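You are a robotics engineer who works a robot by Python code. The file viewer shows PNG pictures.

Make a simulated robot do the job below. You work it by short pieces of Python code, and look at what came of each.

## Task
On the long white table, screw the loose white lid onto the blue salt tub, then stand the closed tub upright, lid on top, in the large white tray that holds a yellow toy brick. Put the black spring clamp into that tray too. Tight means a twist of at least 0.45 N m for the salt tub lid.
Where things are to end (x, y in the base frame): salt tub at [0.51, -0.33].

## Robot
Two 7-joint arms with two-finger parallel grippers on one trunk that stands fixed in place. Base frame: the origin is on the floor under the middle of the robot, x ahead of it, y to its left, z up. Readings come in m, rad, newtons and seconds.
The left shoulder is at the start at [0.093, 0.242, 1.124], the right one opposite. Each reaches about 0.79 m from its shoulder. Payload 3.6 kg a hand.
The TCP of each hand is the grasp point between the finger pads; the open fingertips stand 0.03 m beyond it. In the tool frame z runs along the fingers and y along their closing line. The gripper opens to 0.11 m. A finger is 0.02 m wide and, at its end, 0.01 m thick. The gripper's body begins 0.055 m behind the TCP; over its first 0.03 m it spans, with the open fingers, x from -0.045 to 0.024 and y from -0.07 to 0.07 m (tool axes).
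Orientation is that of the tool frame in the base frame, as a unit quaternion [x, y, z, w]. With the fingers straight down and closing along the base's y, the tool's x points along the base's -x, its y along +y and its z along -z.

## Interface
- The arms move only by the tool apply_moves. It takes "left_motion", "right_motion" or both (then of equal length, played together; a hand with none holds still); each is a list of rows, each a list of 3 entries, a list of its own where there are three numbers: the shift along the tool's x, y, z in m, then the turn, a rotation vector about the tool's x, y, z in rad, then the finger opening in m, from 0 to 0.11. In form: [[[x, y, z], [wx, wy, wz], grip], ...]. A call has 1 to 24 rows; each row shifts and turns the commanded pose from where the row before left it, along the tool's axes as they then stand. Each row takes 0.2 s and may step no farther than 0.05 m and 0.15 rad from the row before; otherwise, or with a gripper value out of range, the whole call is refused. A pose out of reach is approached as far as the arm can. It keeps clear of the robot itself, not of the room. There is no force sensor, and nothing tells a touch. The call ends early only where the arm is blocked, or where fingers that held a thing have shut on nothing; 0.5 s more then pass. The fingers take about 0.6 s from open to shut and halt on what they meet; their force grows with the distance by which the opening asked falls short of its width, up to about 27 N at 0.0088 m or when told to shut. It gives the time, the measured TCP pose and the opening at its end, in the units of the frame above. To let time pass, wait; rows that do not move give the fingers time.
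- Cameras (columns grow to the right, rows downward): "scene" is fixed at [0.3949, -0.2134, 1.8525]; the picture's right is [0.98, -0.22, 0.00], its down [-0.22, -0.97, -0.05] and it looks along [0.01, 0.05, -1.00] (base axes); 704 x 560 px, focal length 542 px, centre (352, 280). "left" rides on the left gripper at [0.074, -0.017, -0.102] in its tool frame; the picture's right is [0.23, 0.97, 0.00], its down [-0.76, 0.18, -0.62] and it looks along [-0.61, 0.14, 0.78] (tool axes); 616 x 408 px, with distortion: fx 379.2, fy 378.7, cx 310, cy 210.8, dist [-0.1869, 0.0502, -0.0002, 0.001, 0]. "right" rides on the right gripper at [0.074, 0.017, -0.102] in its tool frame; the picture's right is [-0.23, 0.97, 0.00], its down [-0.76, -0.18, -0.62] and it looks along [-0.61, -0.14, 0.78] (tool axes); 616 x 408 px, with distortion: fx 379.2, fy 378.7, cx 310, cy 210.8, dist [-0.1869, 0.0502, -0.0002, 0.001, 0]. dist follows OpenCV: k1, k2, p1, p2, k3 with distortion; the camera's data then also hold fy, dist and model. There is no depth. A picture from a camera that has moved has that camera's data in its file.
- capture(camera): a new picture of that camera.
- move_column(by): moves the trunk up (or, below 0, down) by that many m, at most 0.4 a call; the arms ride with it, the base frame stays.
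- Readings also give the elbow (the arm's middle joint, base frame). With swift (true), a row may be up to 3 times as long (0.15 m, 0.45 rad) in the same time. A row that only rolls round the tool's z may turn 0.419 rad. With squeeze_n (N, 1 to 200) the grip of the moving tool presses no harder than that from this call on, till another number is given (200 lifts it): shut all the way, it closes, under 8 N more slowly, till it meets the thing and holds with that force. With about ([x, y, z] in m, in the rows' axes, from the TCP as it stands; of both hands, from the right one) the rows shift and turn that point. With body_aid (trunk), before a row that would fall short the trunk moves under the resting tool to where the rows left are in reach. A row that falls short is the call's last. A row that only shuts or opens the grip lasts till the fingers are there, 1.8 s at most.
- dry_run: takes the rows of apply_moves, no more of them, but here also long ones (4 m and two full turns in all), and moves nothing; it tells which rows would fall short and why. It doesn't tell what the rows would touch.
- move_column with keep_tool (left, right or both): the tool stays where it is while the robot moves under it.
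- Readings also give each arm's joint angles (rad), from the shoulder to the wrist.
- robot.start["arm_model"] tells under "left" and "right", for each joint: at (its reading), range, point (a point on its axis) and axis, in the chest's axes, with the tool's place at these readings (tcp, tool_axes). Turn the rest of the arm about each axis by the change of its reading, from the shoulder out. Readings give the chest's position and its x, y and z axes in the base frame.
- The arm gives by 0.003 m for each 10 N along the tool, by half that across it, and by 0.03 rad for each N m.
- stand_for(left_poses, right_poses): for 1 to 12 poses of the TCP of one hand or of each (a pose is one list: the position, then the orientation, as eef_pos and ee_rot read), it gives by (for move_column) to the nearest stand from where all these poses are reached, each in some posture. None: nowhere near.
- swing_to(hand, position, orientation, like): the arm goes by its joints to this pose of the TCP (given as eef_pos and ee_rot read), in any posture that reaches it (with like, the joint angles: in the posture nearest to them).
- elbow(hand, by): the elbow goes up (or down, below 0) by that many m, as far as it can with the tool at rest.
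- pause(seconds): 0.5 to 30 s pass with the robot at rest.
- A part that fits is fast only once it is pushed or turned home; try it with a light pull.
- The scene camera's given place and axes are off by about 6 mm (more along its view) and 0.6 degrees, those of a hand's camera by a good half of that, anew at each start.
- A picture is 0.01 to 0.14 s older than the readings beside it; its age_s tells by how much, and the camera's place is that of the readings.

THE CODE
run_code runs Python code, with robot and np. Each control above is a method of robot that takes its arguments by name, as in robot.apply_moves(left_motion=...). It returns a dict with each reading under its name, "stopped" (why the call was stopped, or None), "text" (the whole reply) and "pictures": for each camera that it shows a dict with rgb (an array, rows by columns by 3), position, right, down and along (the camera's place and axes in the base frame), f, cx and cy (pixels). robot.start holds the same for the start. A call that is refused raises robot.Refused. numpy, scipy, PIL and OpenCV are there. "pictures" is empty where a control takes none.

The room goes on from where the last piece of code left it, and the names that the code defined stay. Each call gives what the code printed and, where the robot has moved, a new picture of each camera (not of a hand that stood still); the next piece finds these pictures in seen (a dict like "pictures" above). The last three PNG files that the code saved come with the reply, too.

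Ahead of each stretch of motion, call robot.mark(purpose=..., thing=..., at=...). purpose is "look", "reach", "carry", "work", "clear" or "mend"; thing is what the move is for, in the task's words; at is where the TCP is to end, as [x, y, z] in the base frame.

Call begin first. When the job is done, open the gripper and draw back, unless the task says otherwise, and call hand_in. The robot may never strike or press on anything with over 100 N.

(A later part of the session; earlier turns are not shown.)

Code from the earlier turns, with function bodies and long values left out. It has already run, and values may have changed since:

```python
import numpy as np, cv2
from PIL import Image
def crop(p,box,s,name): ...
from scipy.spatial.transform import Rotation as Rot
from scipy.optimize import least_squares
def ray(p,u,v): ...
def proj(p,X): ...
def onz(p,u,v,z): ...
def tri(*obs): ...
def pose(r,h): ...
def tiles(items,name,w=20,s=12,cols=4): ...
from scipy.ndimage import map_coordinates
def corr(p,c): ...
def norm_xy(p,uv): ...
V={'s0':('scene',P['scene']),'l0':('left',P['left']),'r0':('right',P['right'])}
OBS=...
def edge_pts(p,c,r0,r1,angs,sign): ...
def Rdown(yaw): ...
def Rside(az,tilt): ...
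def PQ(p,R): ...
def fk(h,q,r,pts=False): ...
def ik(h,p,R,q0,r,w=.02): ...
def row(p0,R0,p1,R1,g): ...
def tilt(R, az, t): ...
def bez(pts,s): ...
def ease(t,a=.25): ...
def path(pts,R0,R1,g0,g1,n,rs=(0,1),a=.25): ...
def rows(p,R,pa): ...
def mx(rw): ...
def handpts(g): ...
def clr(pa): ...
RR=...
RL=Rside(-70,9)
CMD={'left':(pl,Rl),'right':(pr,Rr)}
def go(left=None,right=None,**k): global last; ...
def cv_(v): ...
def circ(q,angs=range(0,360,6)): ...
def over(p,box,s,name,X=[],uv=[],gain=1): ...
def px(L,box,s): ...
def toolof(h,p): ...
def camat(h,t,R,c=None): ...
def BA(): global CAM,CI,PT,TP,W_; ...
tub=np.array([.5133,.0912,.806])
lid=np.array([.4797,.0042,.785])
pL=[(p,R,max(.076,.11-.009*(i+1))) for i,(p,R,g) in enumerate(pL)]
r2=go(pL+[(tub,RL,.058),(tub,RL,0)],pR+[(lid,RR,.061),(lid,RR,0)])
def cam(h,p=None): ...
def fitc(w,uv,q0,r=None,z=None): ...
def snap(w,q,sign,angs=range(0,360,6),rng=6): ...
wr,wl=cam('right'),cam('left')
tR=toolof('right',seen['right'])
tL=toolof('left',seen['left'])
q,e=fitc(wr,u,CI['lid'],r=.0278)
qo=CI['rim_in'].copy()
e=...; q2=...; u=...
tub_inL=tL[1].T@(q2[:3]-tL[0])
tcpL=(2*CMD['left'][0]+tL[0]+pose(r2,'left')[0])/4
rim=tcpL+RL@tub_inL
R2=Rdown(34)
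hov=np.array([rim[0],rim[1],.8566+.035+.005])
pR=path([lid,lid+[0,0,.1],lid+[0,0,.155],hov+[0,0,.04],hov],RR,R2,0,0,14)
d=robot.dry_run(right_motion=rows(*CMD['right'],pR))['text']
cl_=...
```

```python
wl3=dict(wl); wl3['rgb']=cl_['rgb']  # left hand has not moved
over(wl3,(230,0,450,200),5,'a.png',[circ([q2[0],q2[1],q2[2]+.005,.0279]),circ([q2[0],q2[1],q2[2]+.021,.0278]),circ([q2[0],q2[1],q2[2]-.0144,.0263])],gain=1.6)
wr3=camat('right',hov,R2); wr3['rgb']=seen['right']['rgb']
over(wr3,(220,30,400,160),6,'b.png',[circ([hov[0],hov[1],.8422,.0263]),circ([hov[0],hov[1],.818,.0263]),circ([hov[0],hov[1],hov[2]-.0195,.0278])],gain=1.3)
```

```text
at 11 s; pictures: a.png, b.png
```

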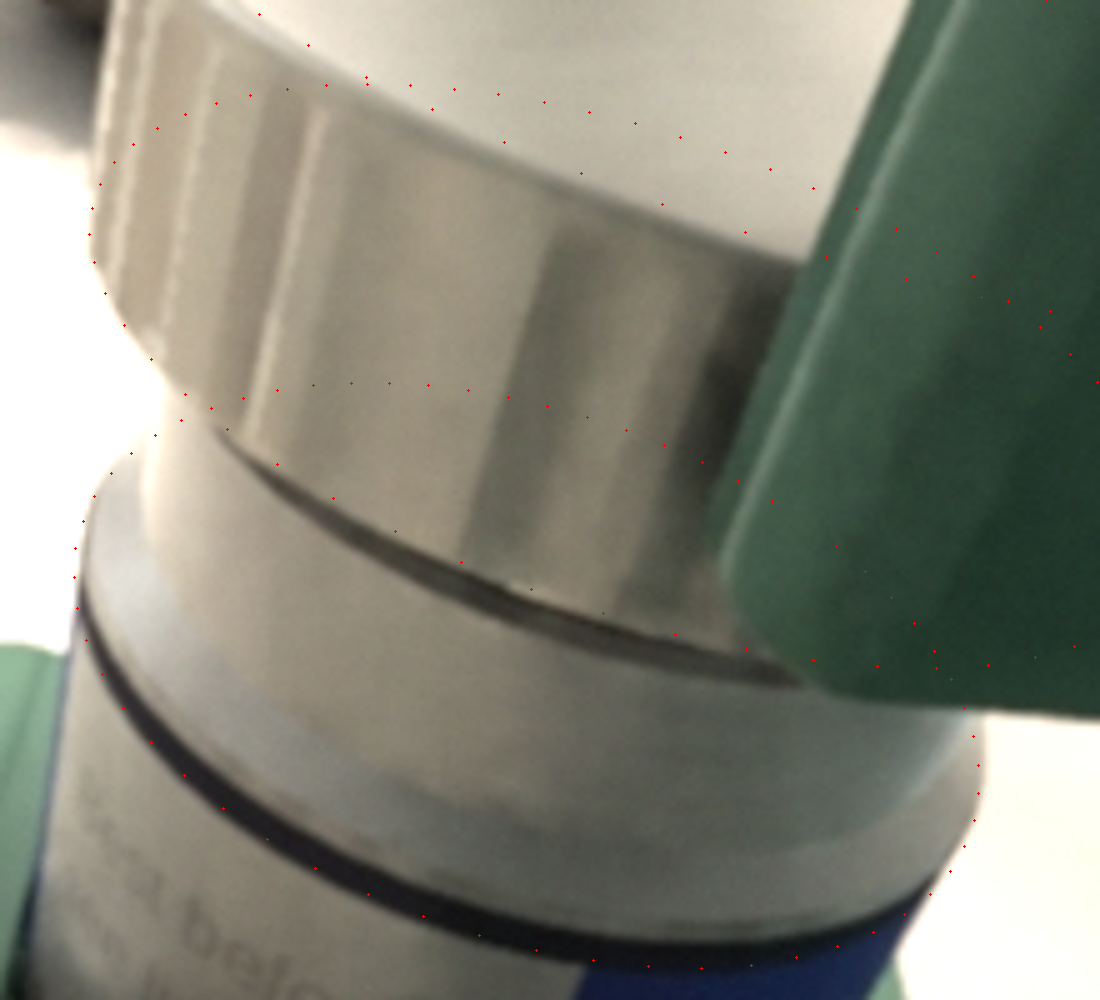

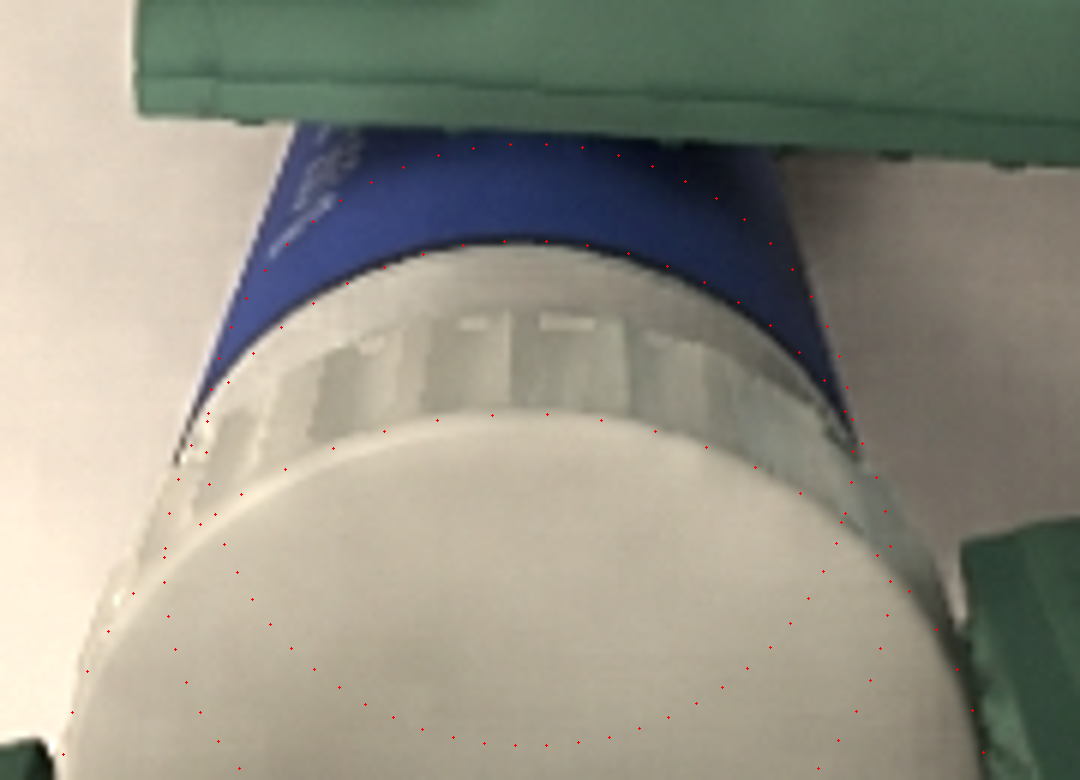

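```python
ctr=hov-.0005*R2[:,1]; seat=ctr-[0,0,.0145]
robot.mark(purpose='carry',thing='white lid',at=[float(v) for v in seat])
r4=go(None,path([hov,ctr-[0,0,.003],seat],R2,R2,0,0,5))
def leftview(name='a.png',dz=0):
    w=dict(wl); w['rgb']=robot.capture(camera='left')['pictures']['left']['rgb']
    over(w,(230,0,460,210),5,name,[circ([q2[0],q2[1],q2[2]+.005+dz,.0279]),circ([q2[0],q2[1],q2[2]+.020+dz,.0278]),circ([q2[0],q2[1],q2[2]-.0144,.0263])],gain=1.4); return w
w4=leftview(dz=-.0145); print(toolof('right',seen['right'])[0],seat); print(r4['text'])
```

```text
t 12.7 stopped None
left [0.5114 0.0914 0.8053] err mm [-1.9  0.2 -0.7] rot [ 0.0018  0.0042 -0.0009] gap 0.0511 [0.644, 0.709, -0.899, 1.609, 2.496, -0.623, 1.665]
right [0.5119 0.0907 0.8846] err mm [-0.4 -1.   2.5] rot [-0.0057 -0.0018 -0.0049] gap 0.0559 [1.765, -0.133, -1.731, 1.138, -2.04, 1.71, -2.985]
[0.5122371  0.09311832 0.89658478] [0.51227707 0.09167696 0.8821    ]
time_s: 12.7
left_eef_pos: [0.5114, 0.0914, 0.8053]
left_ee_rot: [0.624, -0.436, 0.53, 0.373]
left_finger_gap: 0.0511
left_joint angles: [0.644, 0.709, -0.899, 1.609, 2.496, -0.623, 1.665]
left_elbow: [0.2143, 0.4276, 0.9025]
right_eef_pos: [0.5119, 0.0907, 0.8846]
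right_ee_rot: [-0.29, 0.957, -0.003, 0.0]
right_finger_gap: 0.0559
right_joint angles: [1.765, -0.133, -1.731, 1.138, -2.04, 1.71, -2.985]
right_elbow: [0.3959, -0.1709, 1.1177]
right joints allow a turn about the tool's z of: [6.283, 0.0]
trunk travel left (down, up): [-0.241, 0.522]
chest position: [0.0741, -0.0001, 1.128]
chest axes: [[0.9789, -0.0001, -0.2044], [0.0001, 1.0, 0.0], [0.2044, 0.0, 0.9789]]
at 13 s; pictures: scene, right, a.png
```

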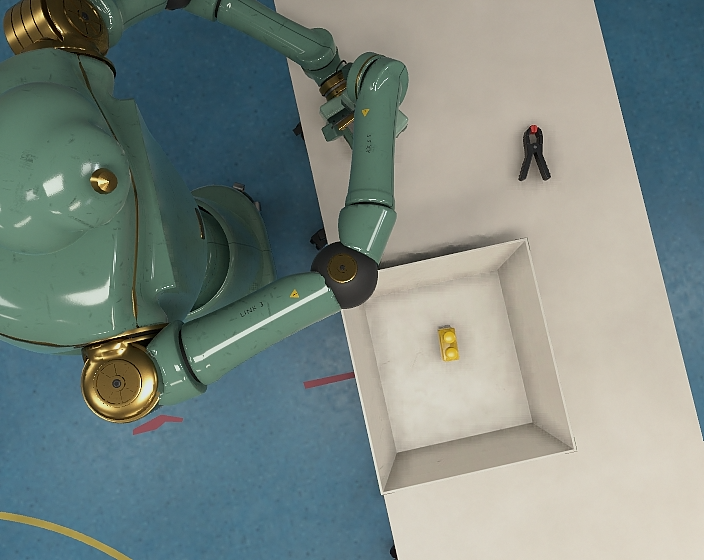

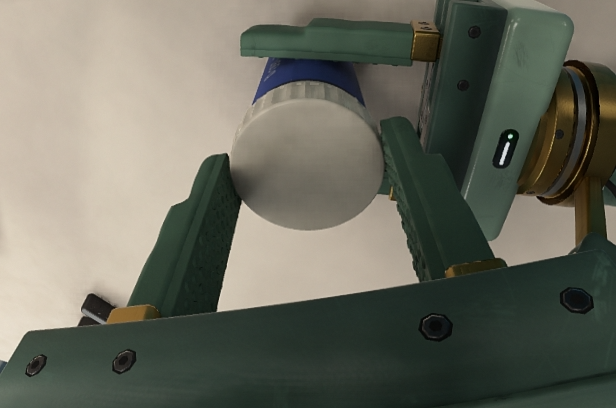

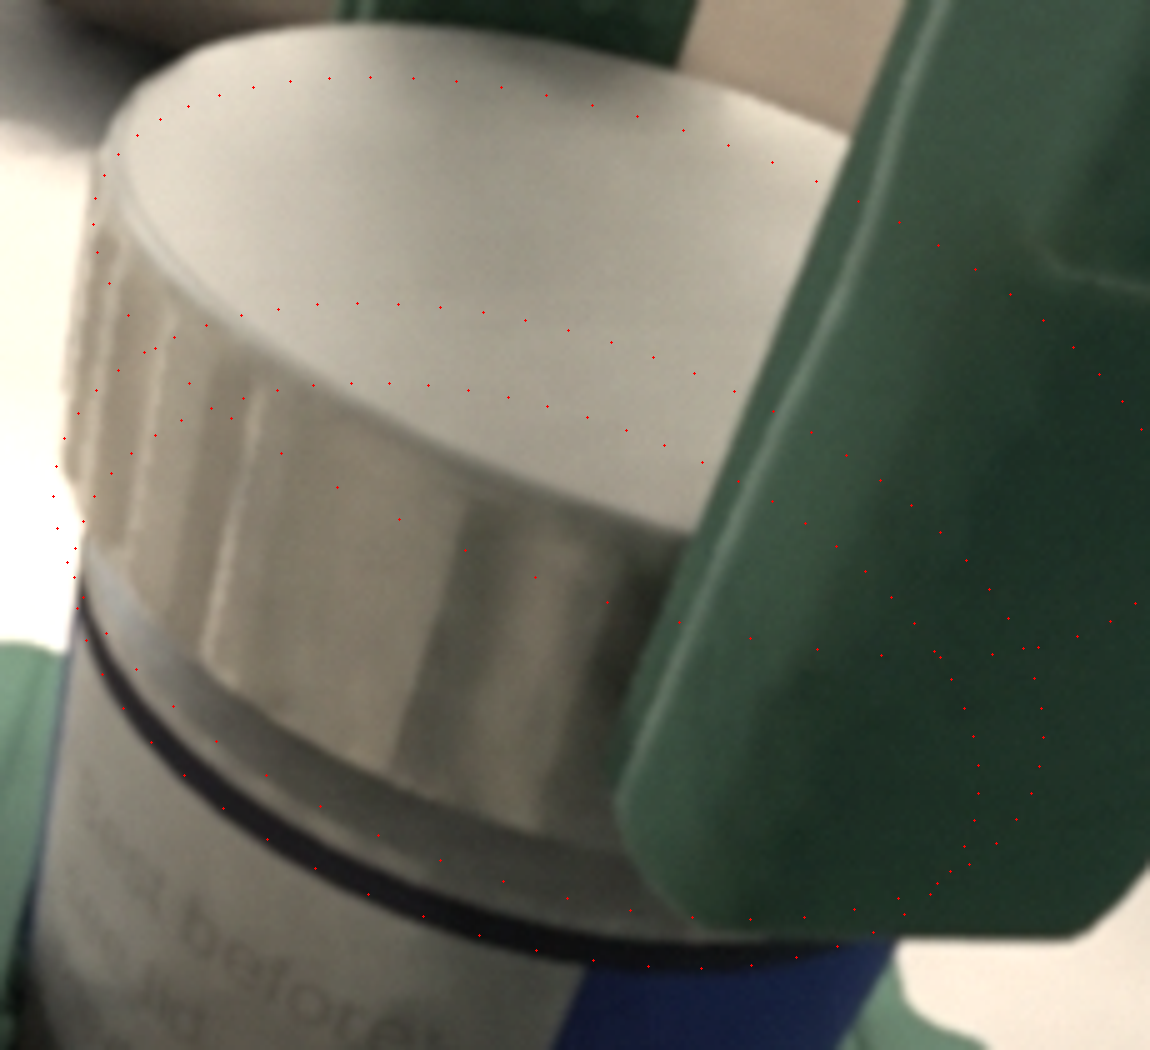

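```python
print(toolof('right',seen['right'])[0]); r4pic=seen['right']
ANG=0
def screw(steps,drop=.002):
    global ANG
    pa=[]
    for s in steps:
        ANG+=s; pa.append((seat-[0,0,drop*ANG/(2*np.pi)],R2@Rot.from_rotvec([0,0,ANG]).as_matrix(),0))
    return pa
pa=screw([.12,.24]+[.32]*11+[.2])
d=robot.dry_run(right_motion=rows(*CMD['right'],pa)+[[[0,0,0],[0,0,.3],0]]*6)['text']; print(d,ANG)
if d.startswith('every'):
    robot.mark(purpose='work',thing='white lid',at=[float(v) for v in pa[-1][0]])
    try: r5=go(None,pa)
    except robot.Refused as e:
        print('refused',e); ANG=0; pa=screw([.12,.24]+[.32]*11+[.2],0); r5=go(None,pa)
    w5=leftview(dz=-.0145)
```

```text
[0.51209176 0.09183829 0.88594996]
every row is in reach 4.079999999999999
t 16.0 stopped None
left [0.5114 0.0915 0.8053] err mm [-1.9  0.3 -0.7] rot [ 0.0002  0.0019 -0.001 ] gap 0.0511 [0.644, 0.709, -0.897, 1.611, 2.498, -0.625, 1.665]
right [0.5122 0.0911 0.8832] err mm [-0.1 -0.6  2.4] rot [ 0.0036 -0.0027 -0.0027] gap 0.0559 [1.576, -0.124, -1.452, 1.145, -2.463, 1.972, 0.955]
at 16 s; pictures: scene, right, a.png
```

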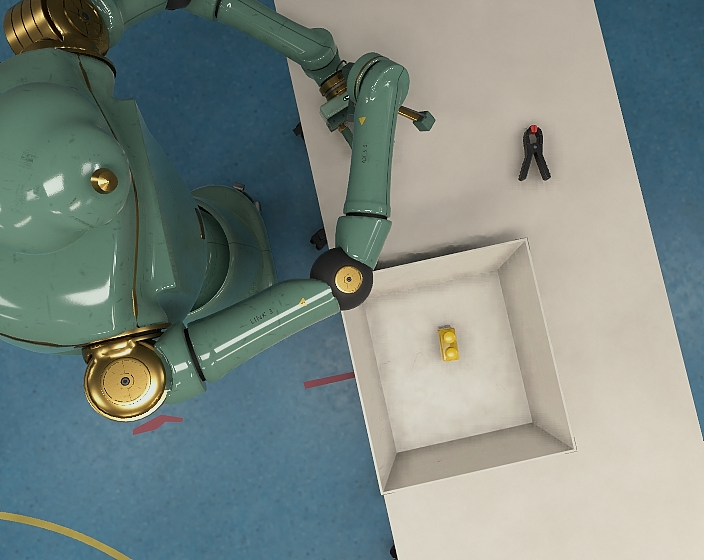

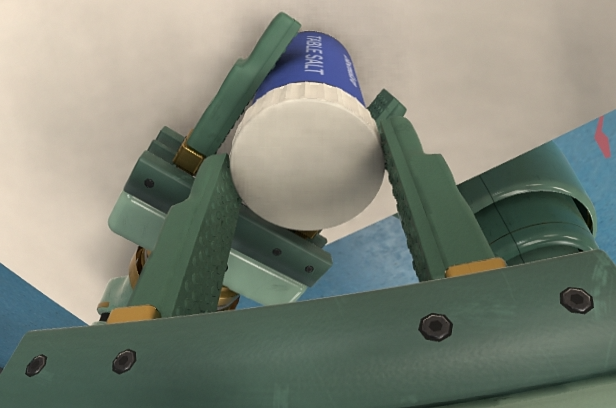

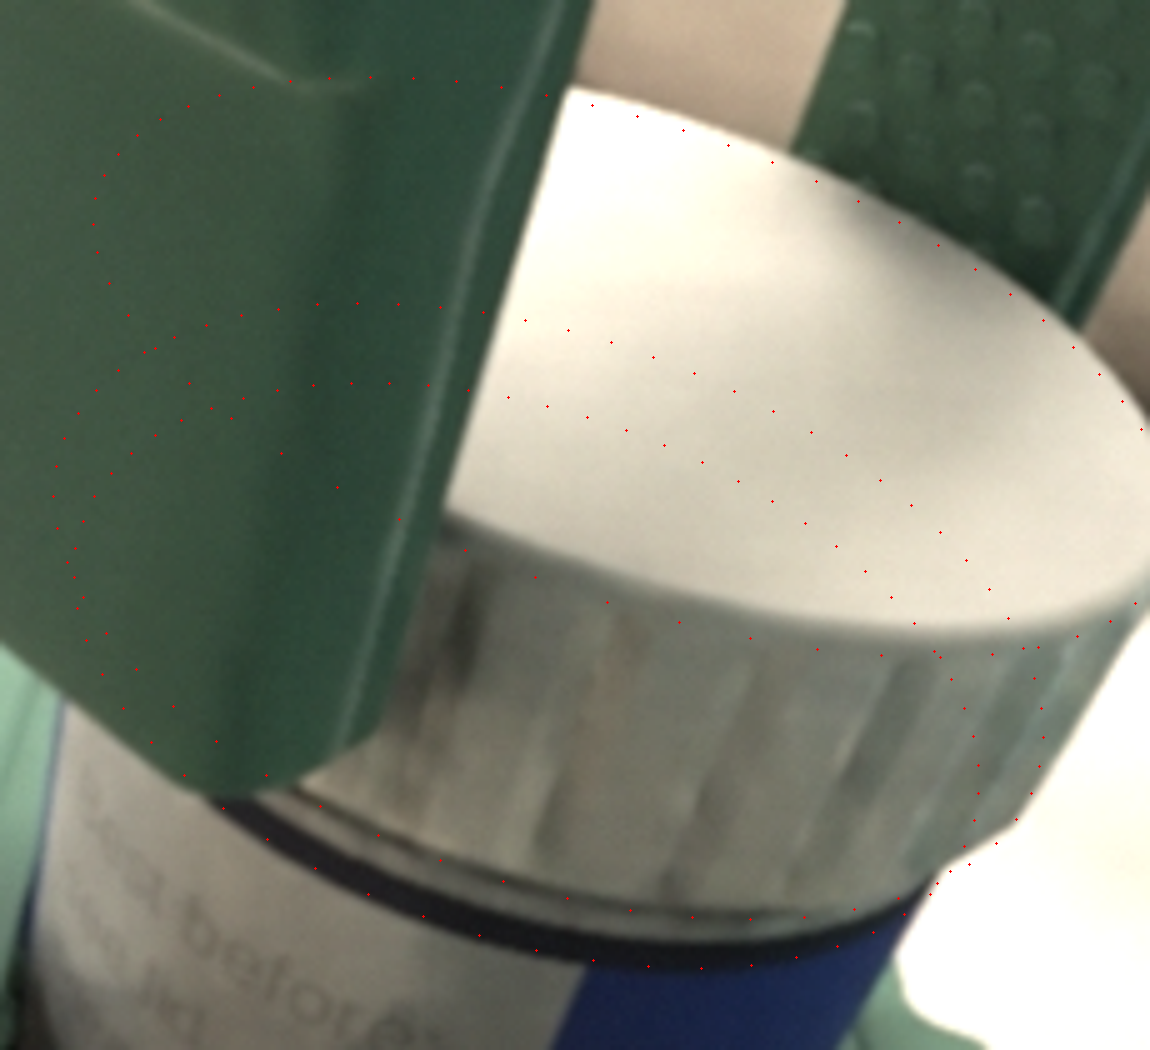

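```python
r5pic=seen['right']
pa=screw([.15,.25,.25,.2,.1])
robot.mark(purpose='work',thing='white lid',at=[float(v) for v in pa[-1][0]])
r6=go(None,pa); w6=leftview(dz=-.0145); print(ANG); print(r6['text'])
```

```text
t 17.3 stopped None
left [0.5125 0.0907 0.8058] err mm [-0.8 -0.5 -0.2] rot [-0.001   0.0006 -0.0266] gap 0.0504 [0.658, 0.709, -0.902, 1.6, 2.506, -0.656, 1.672]
right [0.5118 0.0929 0.8825] err mm [-0.5  1.2  2. ] rot [ 0.0032 -0.0024  0.0308] gap 0.0559 [1.585, -0.126, -1.463, 1.148, -2.445, 1.965, 1.881]
5.029999999999999
time_s: 17.3
left_eef_pos: [0.5125, 0.0907, 0.8058]
left_ee_rot: [0.617, -0.444, 0.527, 0.38]
left_finger_gap: 0.0504
left_joint angles: [0.658, 0.709, -0.902, 1.6, 2.506, -0.656, 1.672]
left_elbow: [0.2211, 0.4273, 0.9051]
right_eef_pos: [0.5118, 0.0929, 0.8825]
right_ee_rot: [0.807, -0.591, 0.0, -0.002]
right_finger_gap: 0.0559
right_joint angles: [1.585, -0.126, -1.463, 1.148, -2.445, 1.965, 1.881]
right_elbow: [0.3928, -0.1723, 1.0711]
right joints allow a turn about the tool's z of: [1.222, -5.061]
trunk travel left (down, up): [-0.241, 0.522]
chest position: [0.074, -0.0007, 1.1278]
chest axes: [[0.9785, 0.0001, -0.2064], [-0.0001, 1.0, -0.0001], [0.2064, 0.0001, 0.9785]]
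at 17 s; pictures: scene, right, a.png
```

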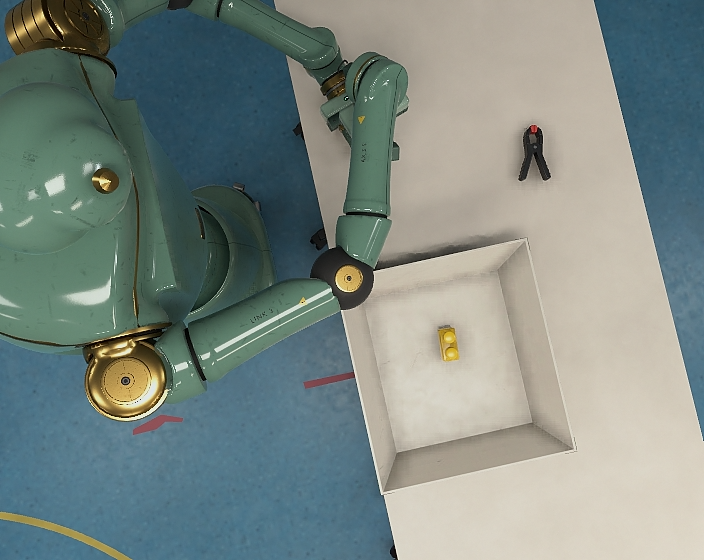

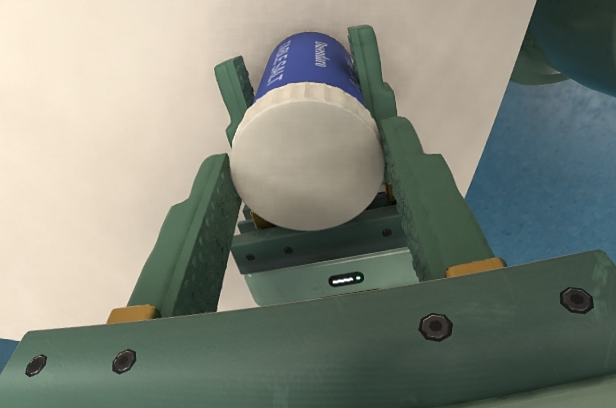

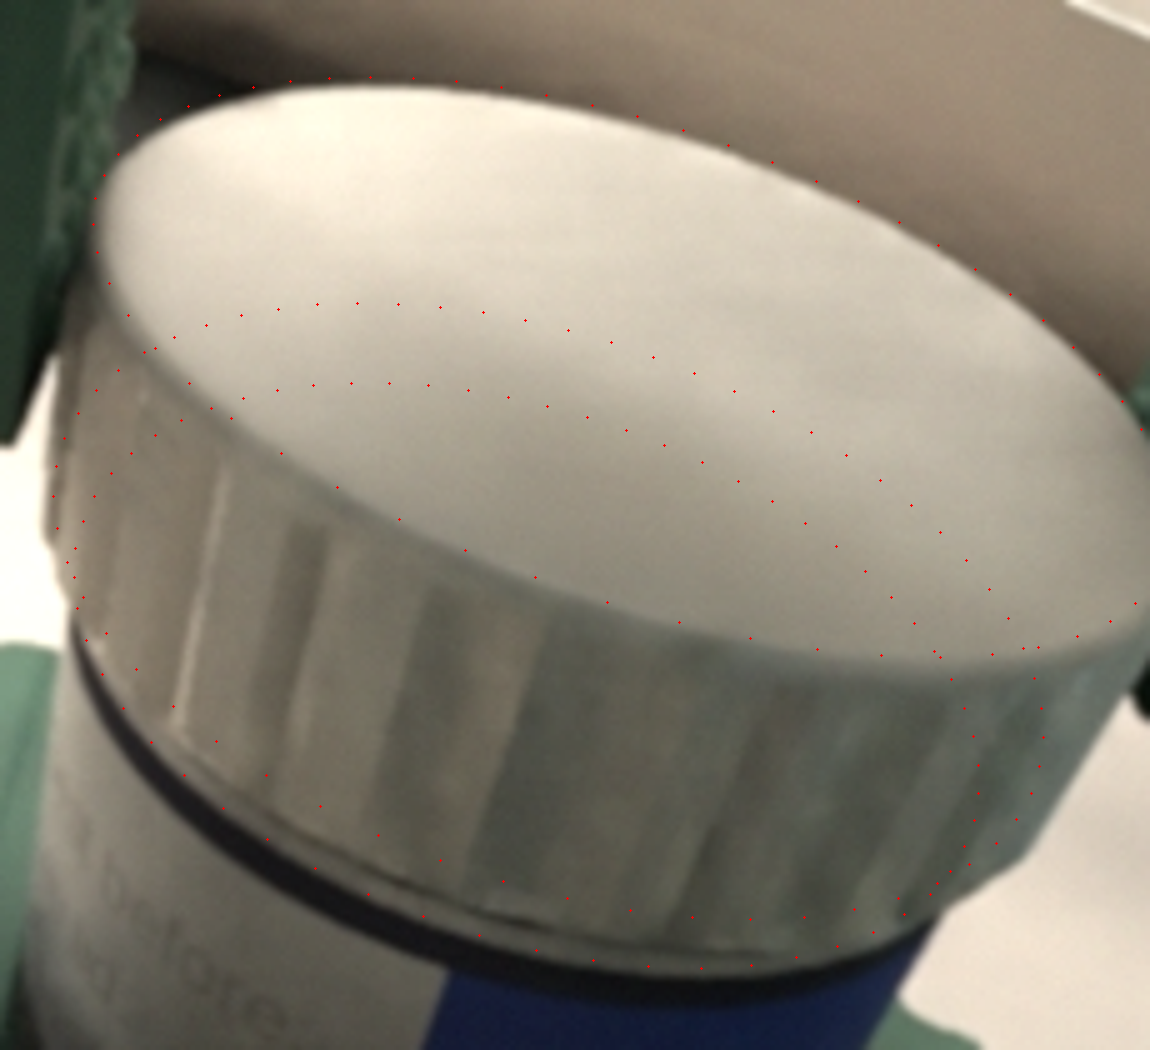

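```python
pR0,RR0=CMD['right']; R3=Rdown(-200); dest=np.array([.51,-.33,.90])
park=np.array([.43,.32,1.08]); RP=Rside(-55,15)
N=22
pL=path([tub,tub-.14*RL[:,2],[.43,.31,.88],park],RL,RP,.085,.085,N,rs=(.3,1))
pR=path([pR0,pR0+[0,0,.10],pR0+[0,-.05,.2],dest+[0,.02,.2],dest+[0,0,.12],dest],RR0,R3,0,0,N,rs=(.15,.9))
print(mx(rows(*CMD['left'],pL)),mx(rows(*CMD['right'],pR)))
print([(round(float(p[1]),3),round(float(p[2])-.131,3)) for p,R,g in pR])
print(min(np.linalg.norm((a[0]+handpts(.085)[::3]@a[1].T)[:,None]-(b[0]+handpts(.056)[::3]@b[1].T)[None],axis=2).min() for a,b in zip(pL[2:],pR[2:])))
d=robot.dry_run(left_motion=rows(*CMD['left'],pL),right_motion=rows(*CMD['right'],pR))['text']; print(d)
if d.startswith('every') and mx(rows(*CMD['right'],pR))[0]<.05 and all(p[2]-.131>.86 for p,R,g in pR if -.22<p[1]<-.10):
    robot.mark(purpose='clear',thing='blue salt tub',at=[float(v) for v in tub])
    go([(tub,RL,.085)])
    robot.mark(purpose='carry',thing='closed salt tub',at=[float(v) for v in dest])
    r7=go(pL,pR)
```

```text
(np.float64(0.028), np.float64(0.024)) (np.float64(0.046), np.float64(0.076))
[(0.092, 0.752), (0.091, 0.761), (0.09, 0.774), (0.086, 0.793), (0.077, 0.816), (0.059, 0.842), (0.033, 0.866), (-0.001, 0.886), (-0.04, 0.902), (-0.083, 0.913), (-0.129, 0.919), (-0.173, 0.919), (-0.215, 0.914), (-0.252, 0.904), (-0.282, 0.889), (-0.305, 0.868), (-0.32, 0.843), (-0.327, 0.818), (-0.329, 0.798), (-0.33, 0.782), (-0.33, 0.772), (-0.33, 0.769)]
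0.051065543264963986
every row is in reach
t 17.8 stopped None
left [0.5124 0.0921 0.8047] err mm [-0.9  0.9 -1.3] rot [-0.0001  0.0023 -0.0072] gap 0.0855 [0.649, 0.71, -0.899, 1.613, 2.496, -0.625, 1.669]
right [0.5123 0.0925 0.8825] err mm [0.  0.8 2. ] rot [ 0.0008 -0.0056 -0.0036] gap 0.0559 [1.581, -0.124, -1.457, 1.15, -2.454, 1.967, 1.911]
t 22.5 stopped None
left [0.4291 0.3194 1.0798] err mm [-0.9 -0.6 -0.2] rot [-0.002  0.    -0.001] gap 0.0855 [-0.426, 1.216, 0.855, 2.199, 2.531, -0.962, 2.587]
right [ 0.5082 -0.3321  0.9004] err mm [-1.8 -2.1  0.4] rot [ 0.0075 -0.0034 -0.0006] gap 0.0559 [1.723, 1.054, -1.607, 1.768, -2.173, 1.798, 0.504]
at 23 s; pictures: scene, right, left
```

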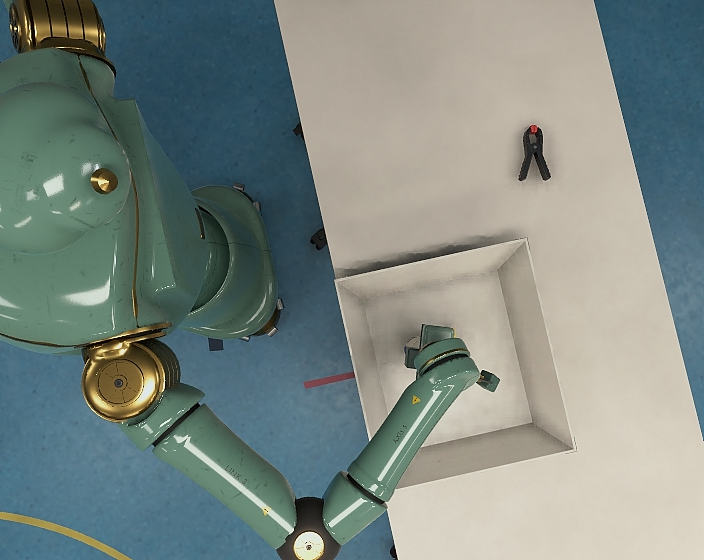

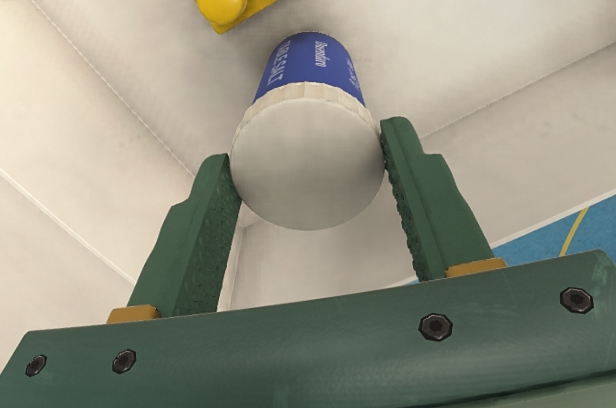

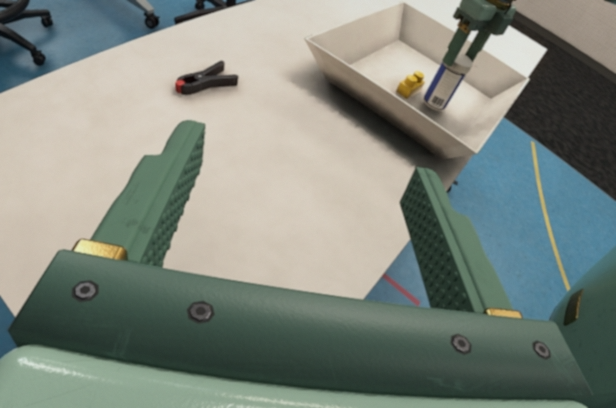

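```python
V['l7']=('left',seen['left']); V['r7']=('right',seen['right']); s7=seen['scene']
sc=corr(s7,CAM['scene']); w=camat('right',dest,R3); w['rgb']=seen['right']['rgb']
for z in(.752,.756,.76):
    print(z,'scene',[onz(sc,*u,z).round(4)[:2] for u in[(396,452.8),(496.8,270),(532,422)]],'right',[onz(cam('right'),*u,z).round(4)[:2] for u in[(421,138),(612,46),(35,5),(193,173)]])
crop(seen['left'],(160,50,250,110),12,'a.png'); crop(seen['left'],(290,0,550,170),4,'b.png'); crop(s7,(325,260,415,350),9,'c.png')
```

```text
0.752 scene [array([ 0.4206, -0.5206]), array([ 0.7046, -0.212 ]), array([ 0.6996, -0.5239])] right [array([ 0.4205, -0.3691]), array([ 0.4161, -0.5156]), array([ 0.6459, -0.2084]), array([ 0.4888, -0.2086])]
0.756 scene [array([ 0.4205, -0.5194]), array([ 0.7034, -0.212 ]), array([ 0.6985, -0.5228])] right [array([ 0.4229, -0.3692]), array([ 0.4186, -0.5133]), array([ 0.6446, -0.2111]), array([ 0.4901, -0.2113])]
0.76 scene [array([ 0.4204, -0.5183]), array([ 0.7023, -0.212 ]), array([ 0.6974, -0.5216])] right [array([ 0.4254, -0.3692]), array([ 0.4211, -0.5109]), array([ 0.6434, -0.2138]), array([ 0.4914, -0.214 ])]
at 23 s; pictures: a.png, b.png, c.png
```

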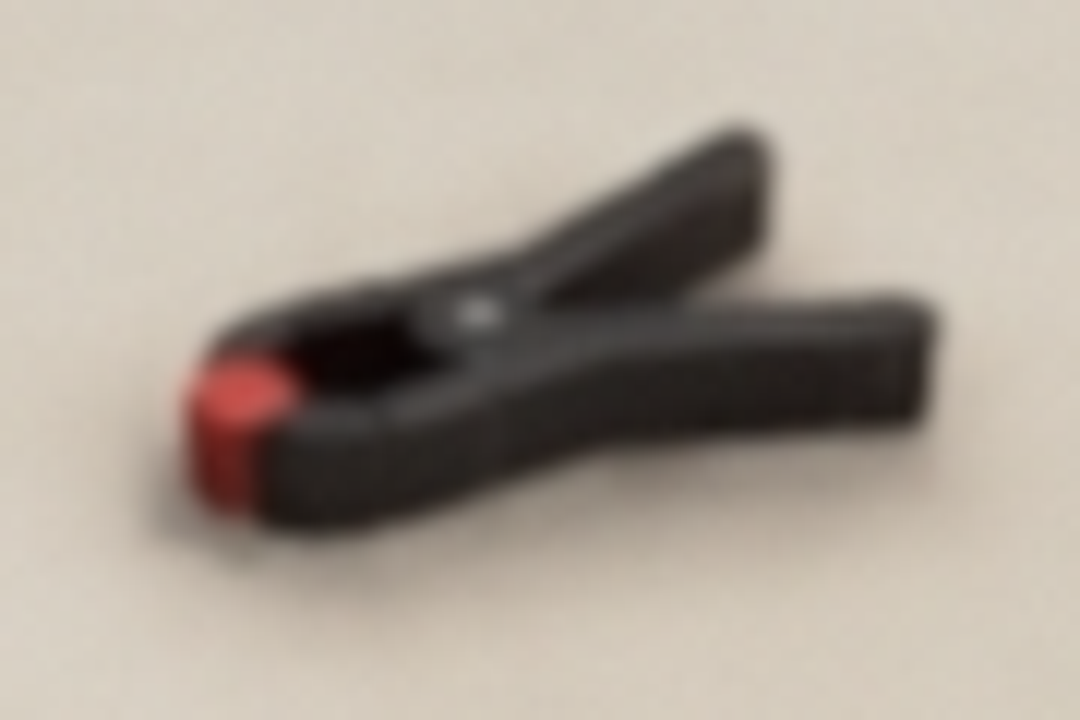

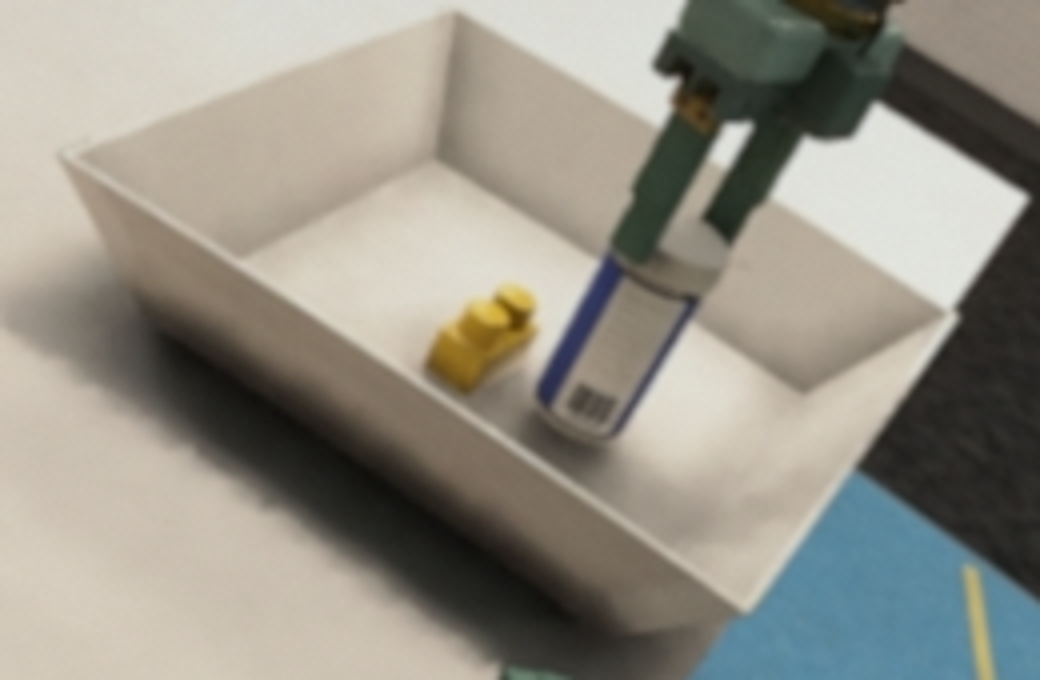

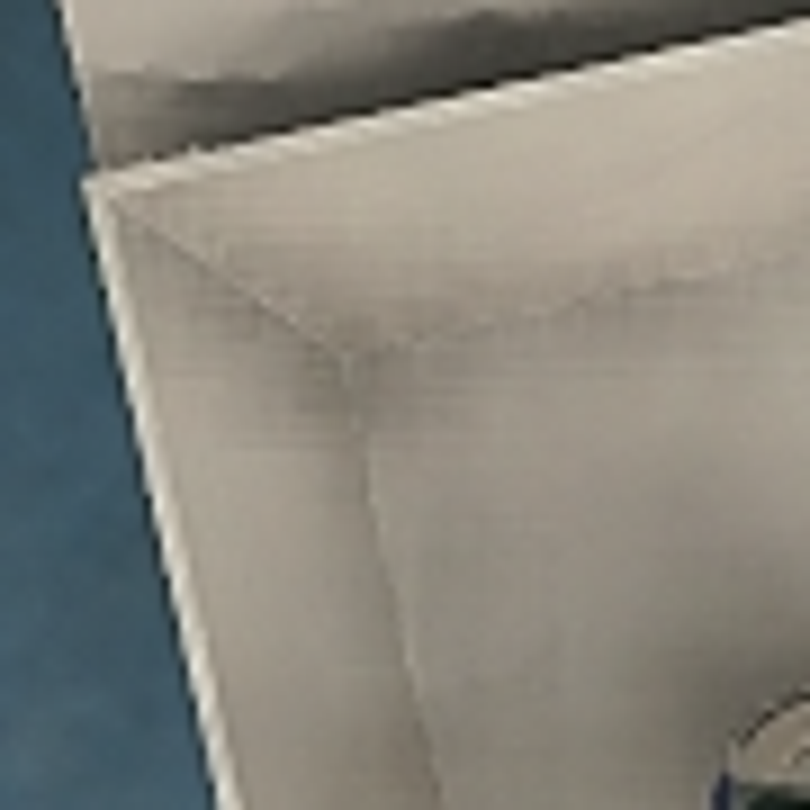

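```python
put=np.array([.51,-.33,.8845])
robot.mark(purpose='carry',thing='closed salt tub',at=[float(v) for v in put])
r8=go(None,path([dest,put],R3,R3,0,0,4))
robot.mark(purpose='clear',thing='closed salt tub',at=[float(v) for v in put])
r9=go(None,[(put,R3,.08)])
bb=(160,50); b2=(290,0)
def add(n,v,uv): OBS.setdefault(n,[]).append((v,float(uv[0]),float(uv[1])))
add('pin','l7',px([(479,312)],bb,12)[0]); add('red','l7',px([(243,388)],bb,12)[0])
add('rimc','l7',px([(58,153)],b2,4)[0]); add('botn','l7',px([(805,391)],b2,4)[0]); add('st1','l7',px([(488,314)],b2,4)[0]); add('st2','l7',px([(514,298)],b2,4)[0])
add('botf','l7',px([(437,159)],b2,4)[0]); add('botf','s0',(531.8,422.2))
add('rimn','l7',px([(748,613)],b2,4)[0]); add('rimn','s0',(333.5,279.2))
BA()
sc=corr(s7,CAM['scene'])
outline=px([(405,160),(335,240),(335,330),(355,480),(290,690),(310,712),(355,695),(440,420),(535,700),(560,708),(610,670),(525,450),(530,240),(480,170),(440,148)],(490,110),10)
print(np.array([onz(sc,*u,.772) for u in outline]).round(4))
```

```text
t 23.6 stopped None
left [0.4286 0.3196 1.0797] err mm [-1.4 -0.4 -0.3] rot [-0.0033 -0.0024 -0.0012] gap 0.0855 [-0.424, 1.215, 0.853, 2.199, 2.532, -0.962, 2.583]
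right [ 0.5091 -0.3304  0.8859] err mm [-0.9 -0.4  1.4] rot [ 0.0059 -0.001   0.0013] gap 0.0559 [1.689, 1.049, -1.609, 1.761, -2.178, 1.763, 0.52]
t 24.3 stopped None
left [0.4288 0.3196 1.0796] err mm [-1.2 -0.4 -0.4] rot [-0.0031 -0.0012 -0.0029] gap 0.0855 [-0.424, 1.215, 0.853, 2.199, 2.532, -0.962, 2.583]
right [ 0.5083 -0.3321  0.8846] err mm [-1.7 -2.1  0.1] rot [ 0.0059 -0.001   0.0013] gap 0.0801 [1.684, 1.045, -1.609, 1.758, -2.18, 1.758, 0.522]
[-0.1 -0.1 -0.1  0.4  0.3 -0.4 -0.2  0.3  0.  -0.4  0.1 -0.3 -0.2  0.5 -0.4 -0.1  0.   0.   0.2  0.2 -0.1  0.6  0.7 -0.8 -0.4 -0.1  0.4 -0.2]
{'l0': array([-0.2,  0.2, -0.3,  2.3,  2.4,  1.5]), 'r0': array([-0.3,  0.1,  0.1, -0.3,  1.7,  1. ]), 'l1': array([ 0.1,  0.1, -0.2,  2.3,  1.7,  0.2]), 'r1': array([ 0.3, -0.3,  0.5, -0.2, -1.5,  0.9]), 'l2': array([-0., -0., -0., -0., -0., -0.]), 'r2': array([ 0., -0.,  0., -0.,  0.,  0.]), 'l7': array([ 0. , -0.1, -0.1,  1.6, -1.5, -0.8]), 'r7': array([-0., -0.,  0.,  0., -0., -0.])}
rimc [ 0.7513 -0.1661  0.8346] [ 0.3 -0.1  0.1 -0.2 -0.1 -0.1 -0.  -0. ]
botc [ 0.7017 -0.2122  0.7601] [-0.5 -0.1 -0.1  0.4]
botn [ 0.4201 -0.5185  0.7604] [ 0.1 -0.2 -0.3  0.  -0.3  0.4]
st1 [ 0.5706 -0.3175  0.7961] [-0.1  0.2  0.1 -0.1 -0.1 -0.1]
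st2 [ 0.5682 -0.3493  0.795 ] [ 0.4  0.1  0.1 -0.   0.4  0.2]
pin [0.834  0.0114 0.7737] [ 0.1  0.2  0.3 -0.   0.1 -0.1]
red [0.8418 0.0488 0.7719] [ 0.2  0.1  0.3 -0.   0.2 -0. ]
crotch [0.8305 0.0025 0.7736] [-0.2 -0.2  0.1 -0.1 -0.2  0.2]
botf [ 0.6968 -0.5233  0.7589] [-0.2 -0.1 -0.2  0.1]
rimn [ 0.3787 -0.1593  0.8355] [-0.2 -0.1 -0.2  0. ]
rim_in [0.5133 0.0915 0.8566 0.021 ] [('s0', 0.26), ('l0', 0.4), ('l1', 0.69)]
lid [0.4797 0.0043 0.7673 0.0278] [('s0', 0.25), ('r0', 0.19), ('l1', 0.88), ('r1', 0.53)]
lidb [0.4796 0.0043 0.7513 0.0279] [('l1', 0.48), ('r1', 0.35)]
tubb [0.5132 0.0915 0.7517 0.0258] [('l1', 0.11)]
band [0.5131 0.0915 0.8423 0.0262] [('l1', 0.4)]
neckb [0.5133 0.0915 0.847  0.0241] [('l1', 0.27)]
{'scene': array([ 0.0033,  0.0033,  0.0019, -0.0048,  0.0041,  0.012 ]), 'left': array([-0.0002, -0.0036, -0.0055, -0.0023,  0.0053, -0.0005]), 'right': array([ 0.0015, -0.002 ,  0.0067,  0.0035, -0.0026, -0.0005])} [-0.0003  0.      0.0008 -0.0009]
sd [0.0004 0.0006 0.0006 0.0001 0.0005 0.0006 0.0006 0.0001]
[[ 0.8356  0.0562  0.772 ]
 [ 0.8178  0.0435  0.772 ]
 [ 0.8133  0.0256  0.772 ]
 [ 0.8097 -0.005   0.772 ]
 [ 0.7865 -0.0435  0.772 ]
 [ 0.7893 -0.0488  0.772 ]
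 [ 0.799  -0.0475  0.772 ]
 [ 0.8294  0.0029  0.772 ]
 [ 0.834  -0.0568  0.772 ]
 [ 0.8385 -0.0595  0.772 ]
 [ 0.8502 -0.0543  0.772 ]
 [ 0.8446 -0.0069  0.772 ]
 [ 0.8562  0.0345  0.772 ]
 [ 0.8499  0.0507  0.772 ]
 [ 0.8431  0.057   0.772 ]]
at 24 s; pictures: scene, right
```

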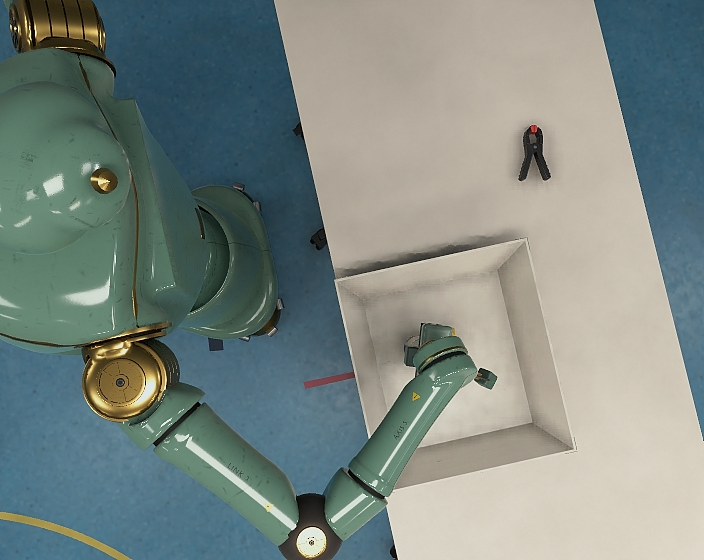

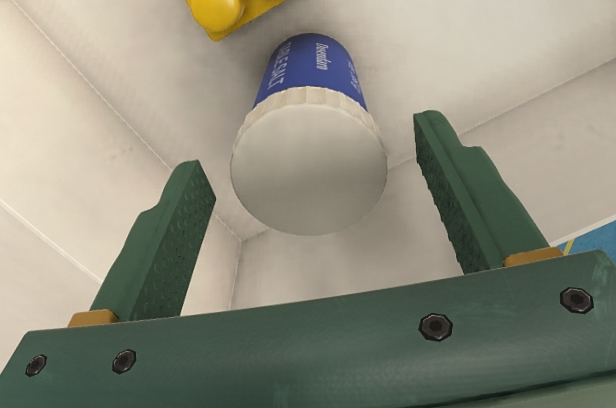

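```python
u=snap(cam('right'),[.51,-.33,.867,.0278],0); print(fitc(cam('right'),u,[.51,-.33,.867,.0278],r=.0278))
AZ=59; e=np.array([np.cos(np.radians(AZ)),np.sin(np.radians(AZ)),0]); hend=np.array([.7925,-.047,0])
def gpose(dn,adv=.027):
    R=Rside(AZ,dn); t=np.radians(dn)
    tip=hend+e*(adv-.01*np.sin(t)); tip[2]=.7515+.003+.01*np.cos(t)
    return tip-.03*R[:,2],R
for dn in(65,60,55,50,45,40,35):
    p,R=gpose(dn); print(dn,p.round(4),(p-.19*R[:,2]).round(3),robot.stand_for(right_poses=[PQ(p,R)])['by'],robot.stand_for(right_poses=[PQ(p,R),PQ(p+[0,0,.06],R)])['by'])
    print('   ',robot.dry_run(right_motion=rows(*CMD['right'],[(put+[0,0,.1],R3,.08),(p,R,.03)]))['text'])
print(r9['text'])
```

```text
(array([ 0.509007  , -0.32921818,  0.86569537,  0.0278    ]), np.float64(0.19205043578065034))
65 [ 0.7952 -0.0425  0.7859] [ 0.754 -0.111  0.958] None None
    right hand would fall short: row 2 (row 2: the arm is stretched; short by 0.112 m and 0.349 rad; the last pose is in reach with the trunk moved by -0.2 m; with body_aid the robot looks for a place from which the rows are in reach)
60 [ 0.7942 -0.0441  0.7855] [ 0.745 -0.126  0.95 ] None None
    right hand would fall short: row 2 (row 2: the arm is stretched; short by 0.1 m and 0.332 rad; the last pose is in reach with the trunk moved by -0.15 m; with body_aid the robot looks for a place from which the rows are in reach)
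55 [ 0.7933 -0.0456  0.7848] [ 0.737 -0.139  0.94 ] -0.2 -0.2
    right hand would fall short: row 2 (row 2: the arm is stretched; short by 0.088 m and 0.297 rad; the last pose is in reach with the trunk moved by -0.15 m; with body_aid the robot looks for a place from which the rows are in reach)
50 [ 0.7925 -0.047   0.7839] [ 0.73  -0.152  0.929] -0.2 -0.2
    right hand would fall short: row 2 (row 2: the arm is stretched; short by 0.079 m and 0.262 rad; the last pose is in reach with the trunk moved by -0.2 m; with body_aid the robot looks for a place from which the rows are in reach)
45 [ 0.7918 -0.0481  0.7828] [ 0.723 -0.163  0.917] -0.2 -0.2
    right hand would fall short: row 2 (row 2: the arm is stretched; short by 0.071 m and 0.244 rad; the last pose is in reach with the trunk moved by -0.2 m; with body_aid the robot looks for a place from which the rows are in reach)
40 [ 0.7913 -0.0491  0.7814] [ 0.716 -0.174  0.904] -0.2 -0.2
    right hand would fall short: row 2 (row 2: the arm is stretched; short by 0.065 m and 0.227 rad; the last pose is in reach with the trunk moved by -0.2 m; with body_aid the robot looks for a place from which the rows are in reach)
35 [ 0.7908 -0.0498  0.7799] [ 0.711 -0.183  0.889] -0.2 -0.2
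    right hand would fall short: row 2 (row 2: the arm is stretched; short by 0.061 m and 0.227 rad; the last pose is in reach with the trunk moved by -0.15 m; with body_aid the robot looks for a place from which the rows are in reach)
time_s: 24.3
left_eef_pos: [0.4288, 0.3196, 1.0796]
left_ee_rot: [0.703, -0.367, 0.541, 0.283]
left_finger_gap: 0.0855
left_joint angles: [-0.424, 1.215, 0.853, 2.199, 2.532, -0.962, 2.583]
left_elbow: [0.0581, 0.5432, 1.0411]
right_eef_pos: [0.5083, -0.3321, 0.8846]
right_ee_rot: [0.985, -0.173, 0.0, -0.003]
right_finger_gap: 0.0801
right_joint angles: [1.684, 1.045, -1.609, 1.758, -2.18, 1.758, 0.522]
right_elbow: [0.271, -0.4957, 1.1079]
right joints allow a turn about the tool's z of: [2.793, -3.665]
trunk travel left (down, up): [-0.241, 0.522]
chest position: [0.0749, 0.0005, 1.1286]
chest axes: [[0.9788, 0.0, -0.2046], [-0.0001, 1.0, -0.0001], [0.2046, 0.0001, 0.9788]]
at 24 s; pictures: scene
```

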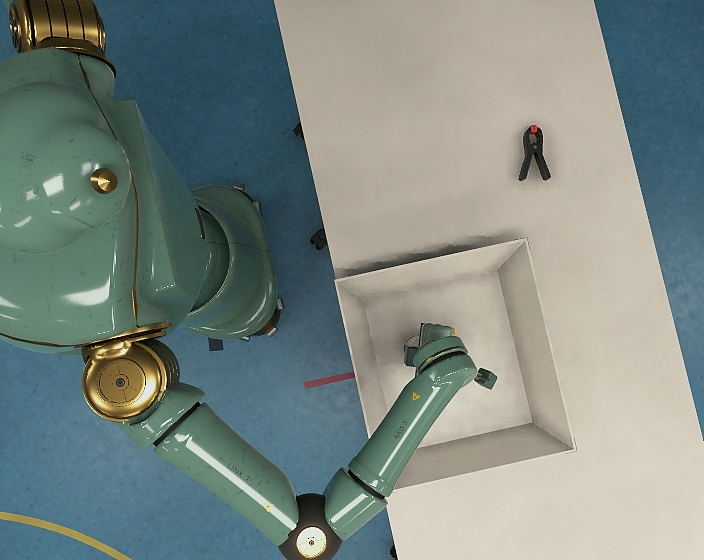

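```python
G,RG=gpose(55); A=np.array([.705,-.10,.905])
pR=path([put,put+[0,0,.09],put+[.06,.08,.10],A],R3,RG,.08,.08,15,rs=(.15,1))
pR=[(p,R,.08 if i<6 else max(.03,.08-.008*(i-5))) for i,(p,R,g) in enumerate(pR)]
def clr2(pa):
    o=[]
    for p,R,g in pa:
        X=p+handpts(g)@R.T; o.append(np.hypot(np.maximum(np.linalg.norm(X[:,:2]-[.509,-.329],axis=1)-.028,0),np.maximum(X[:,2]-.867,0)).min())
    return np.round(o,3),round(min((p+handpts(g)@R.T)[:,2].min() for p,R,g in pa),3)
print(mx(rows(*CMD['right'],pR)),clr2(pR))
d=robot.dry_run(right_motion=rows(*CMD['right'],pR))['text']; print(d)
if d.startswith('every') and mx(rows(*CMD['right'],pR))[1]<.15 and clr2(pR)[0].min()>.008:
    robot.mark(purpose='reach',thing='black spring clamp',at=[float(v) for v in G])
    r10=go(None,pR); print(r10['right_elbow'])
    if r10['right_elbow'][2]>1.03:
        r11=robot.move_column(by=-.12,keep_tool='right'); print(r11['text'])
```

```text
(np.float64(0.044), np.float64(0.156)) (array([0.011, 0.012, 0.016, 0.029, 0.04 , 0.048, 0.055, 0.071, 0.099, 0.125, 0.142, 0.168, 0.181, 0.19 , 0.192]), np.float64(0.858))
every row is in reach
at 24 s; pictures: scene
```

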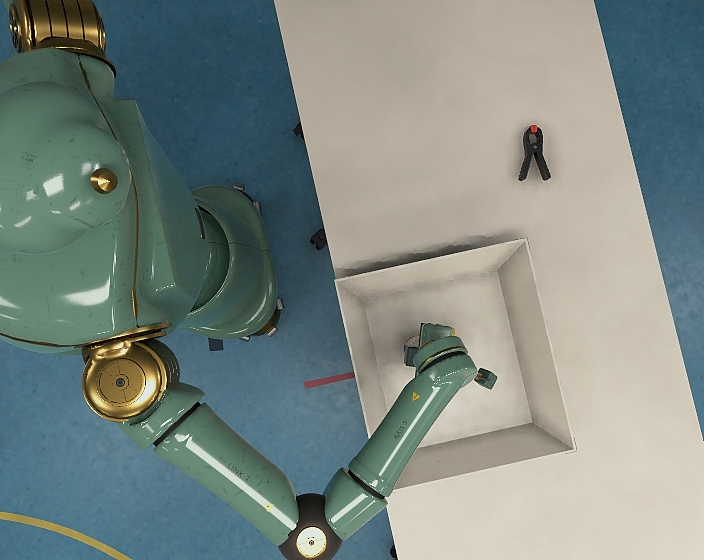

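```python
pR=path([put,put+[0,0,.09],put+[.06,.08,.10],A],R3,RG,.08,.08,17,rs=(.15,1))
pR=[(p,R,.08 if i<7 else max(.03,.08-.008*(i-6))) for i,(p,R,g) in enumerate(pR)]
print(mx(rows(*CMD['right'],pR)),clr2(pR))
robot.mark(purpose='reach',thing='black spring clamp',at=[float(v) for v in G])
r10=go(None,pR); print(r10['right_elbow'])
if r10['right_elbow'][2]>1.03 and not r10['stopped']:
    r11=robot.move_column(by=-.12,keep_tool='right'); print(r11['text'])
```

```text
(np.float64(0.04), np.float64(0.137)) (array([0.011, 0.012, 0.013, 0.023, 0.034, 0.043, 0.049, 0.056, 0.07 , 0.093, 0.123, 0.134, 0.154, 0.173, 0.184, 0.191, 0.192]), np.float64(0.857))
t 28.2 stopped None
left [0.429  0.3196 1.0795] err mm [-1.  -0.4 -0.5] rot [-0.0031 -0.0012 -0.0029] gap 0.0855 [-0.426, 1.215, 0.853, 2.199, 2.532, -0.962, 2.585]
right [ 0.7037 -0.1012  0.9046] err mm [-1.3 -1.2 -0.4] rot [ 0.0021 -0.0045  0.0009] gap 0.029 [1.576, 0.372, -1.382, 0.965, -1.815, 1.189, -0.867]
[0.3874, -0.3269, 1.0688]
time_s: 30.7
left_eef_pos: [0.4289, 0.3199, 0.9611]
left_ee_rot: [0.704, -0.366, 0.54, 0.281]
left_finger_gap: 0.0855
left_joint angles: [-0.394, 1.047, 1.059, 2.332, 2.55, -1.087, 2.681]
left_elbow: [0.0648, 0.5248, 0.8951]
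right_eef_pos: [0.7029, -0.1012, 0.9056]
right_ee_rot: [0.83, 0.47, 0.263, -0.148]
right_finger_gap: 0.029
right_joint angles: [1.923, 0.539, -1.375, 1.337, -1.864, 1.374, -0.642]
right_elbow: [0.4249, -0.3762, 1.0093]
trunk travel left (down, up): [-0.121, 0.642]
chest position: [0.1257, -0.0014, 1.0093]
chest axes: [[0.9374, 0.0, -0.3483], [0.0, 1.0, 0.0], [0.3483, 0.0, 0.9374]]
at 31 s; pictures: scene, right, left
```

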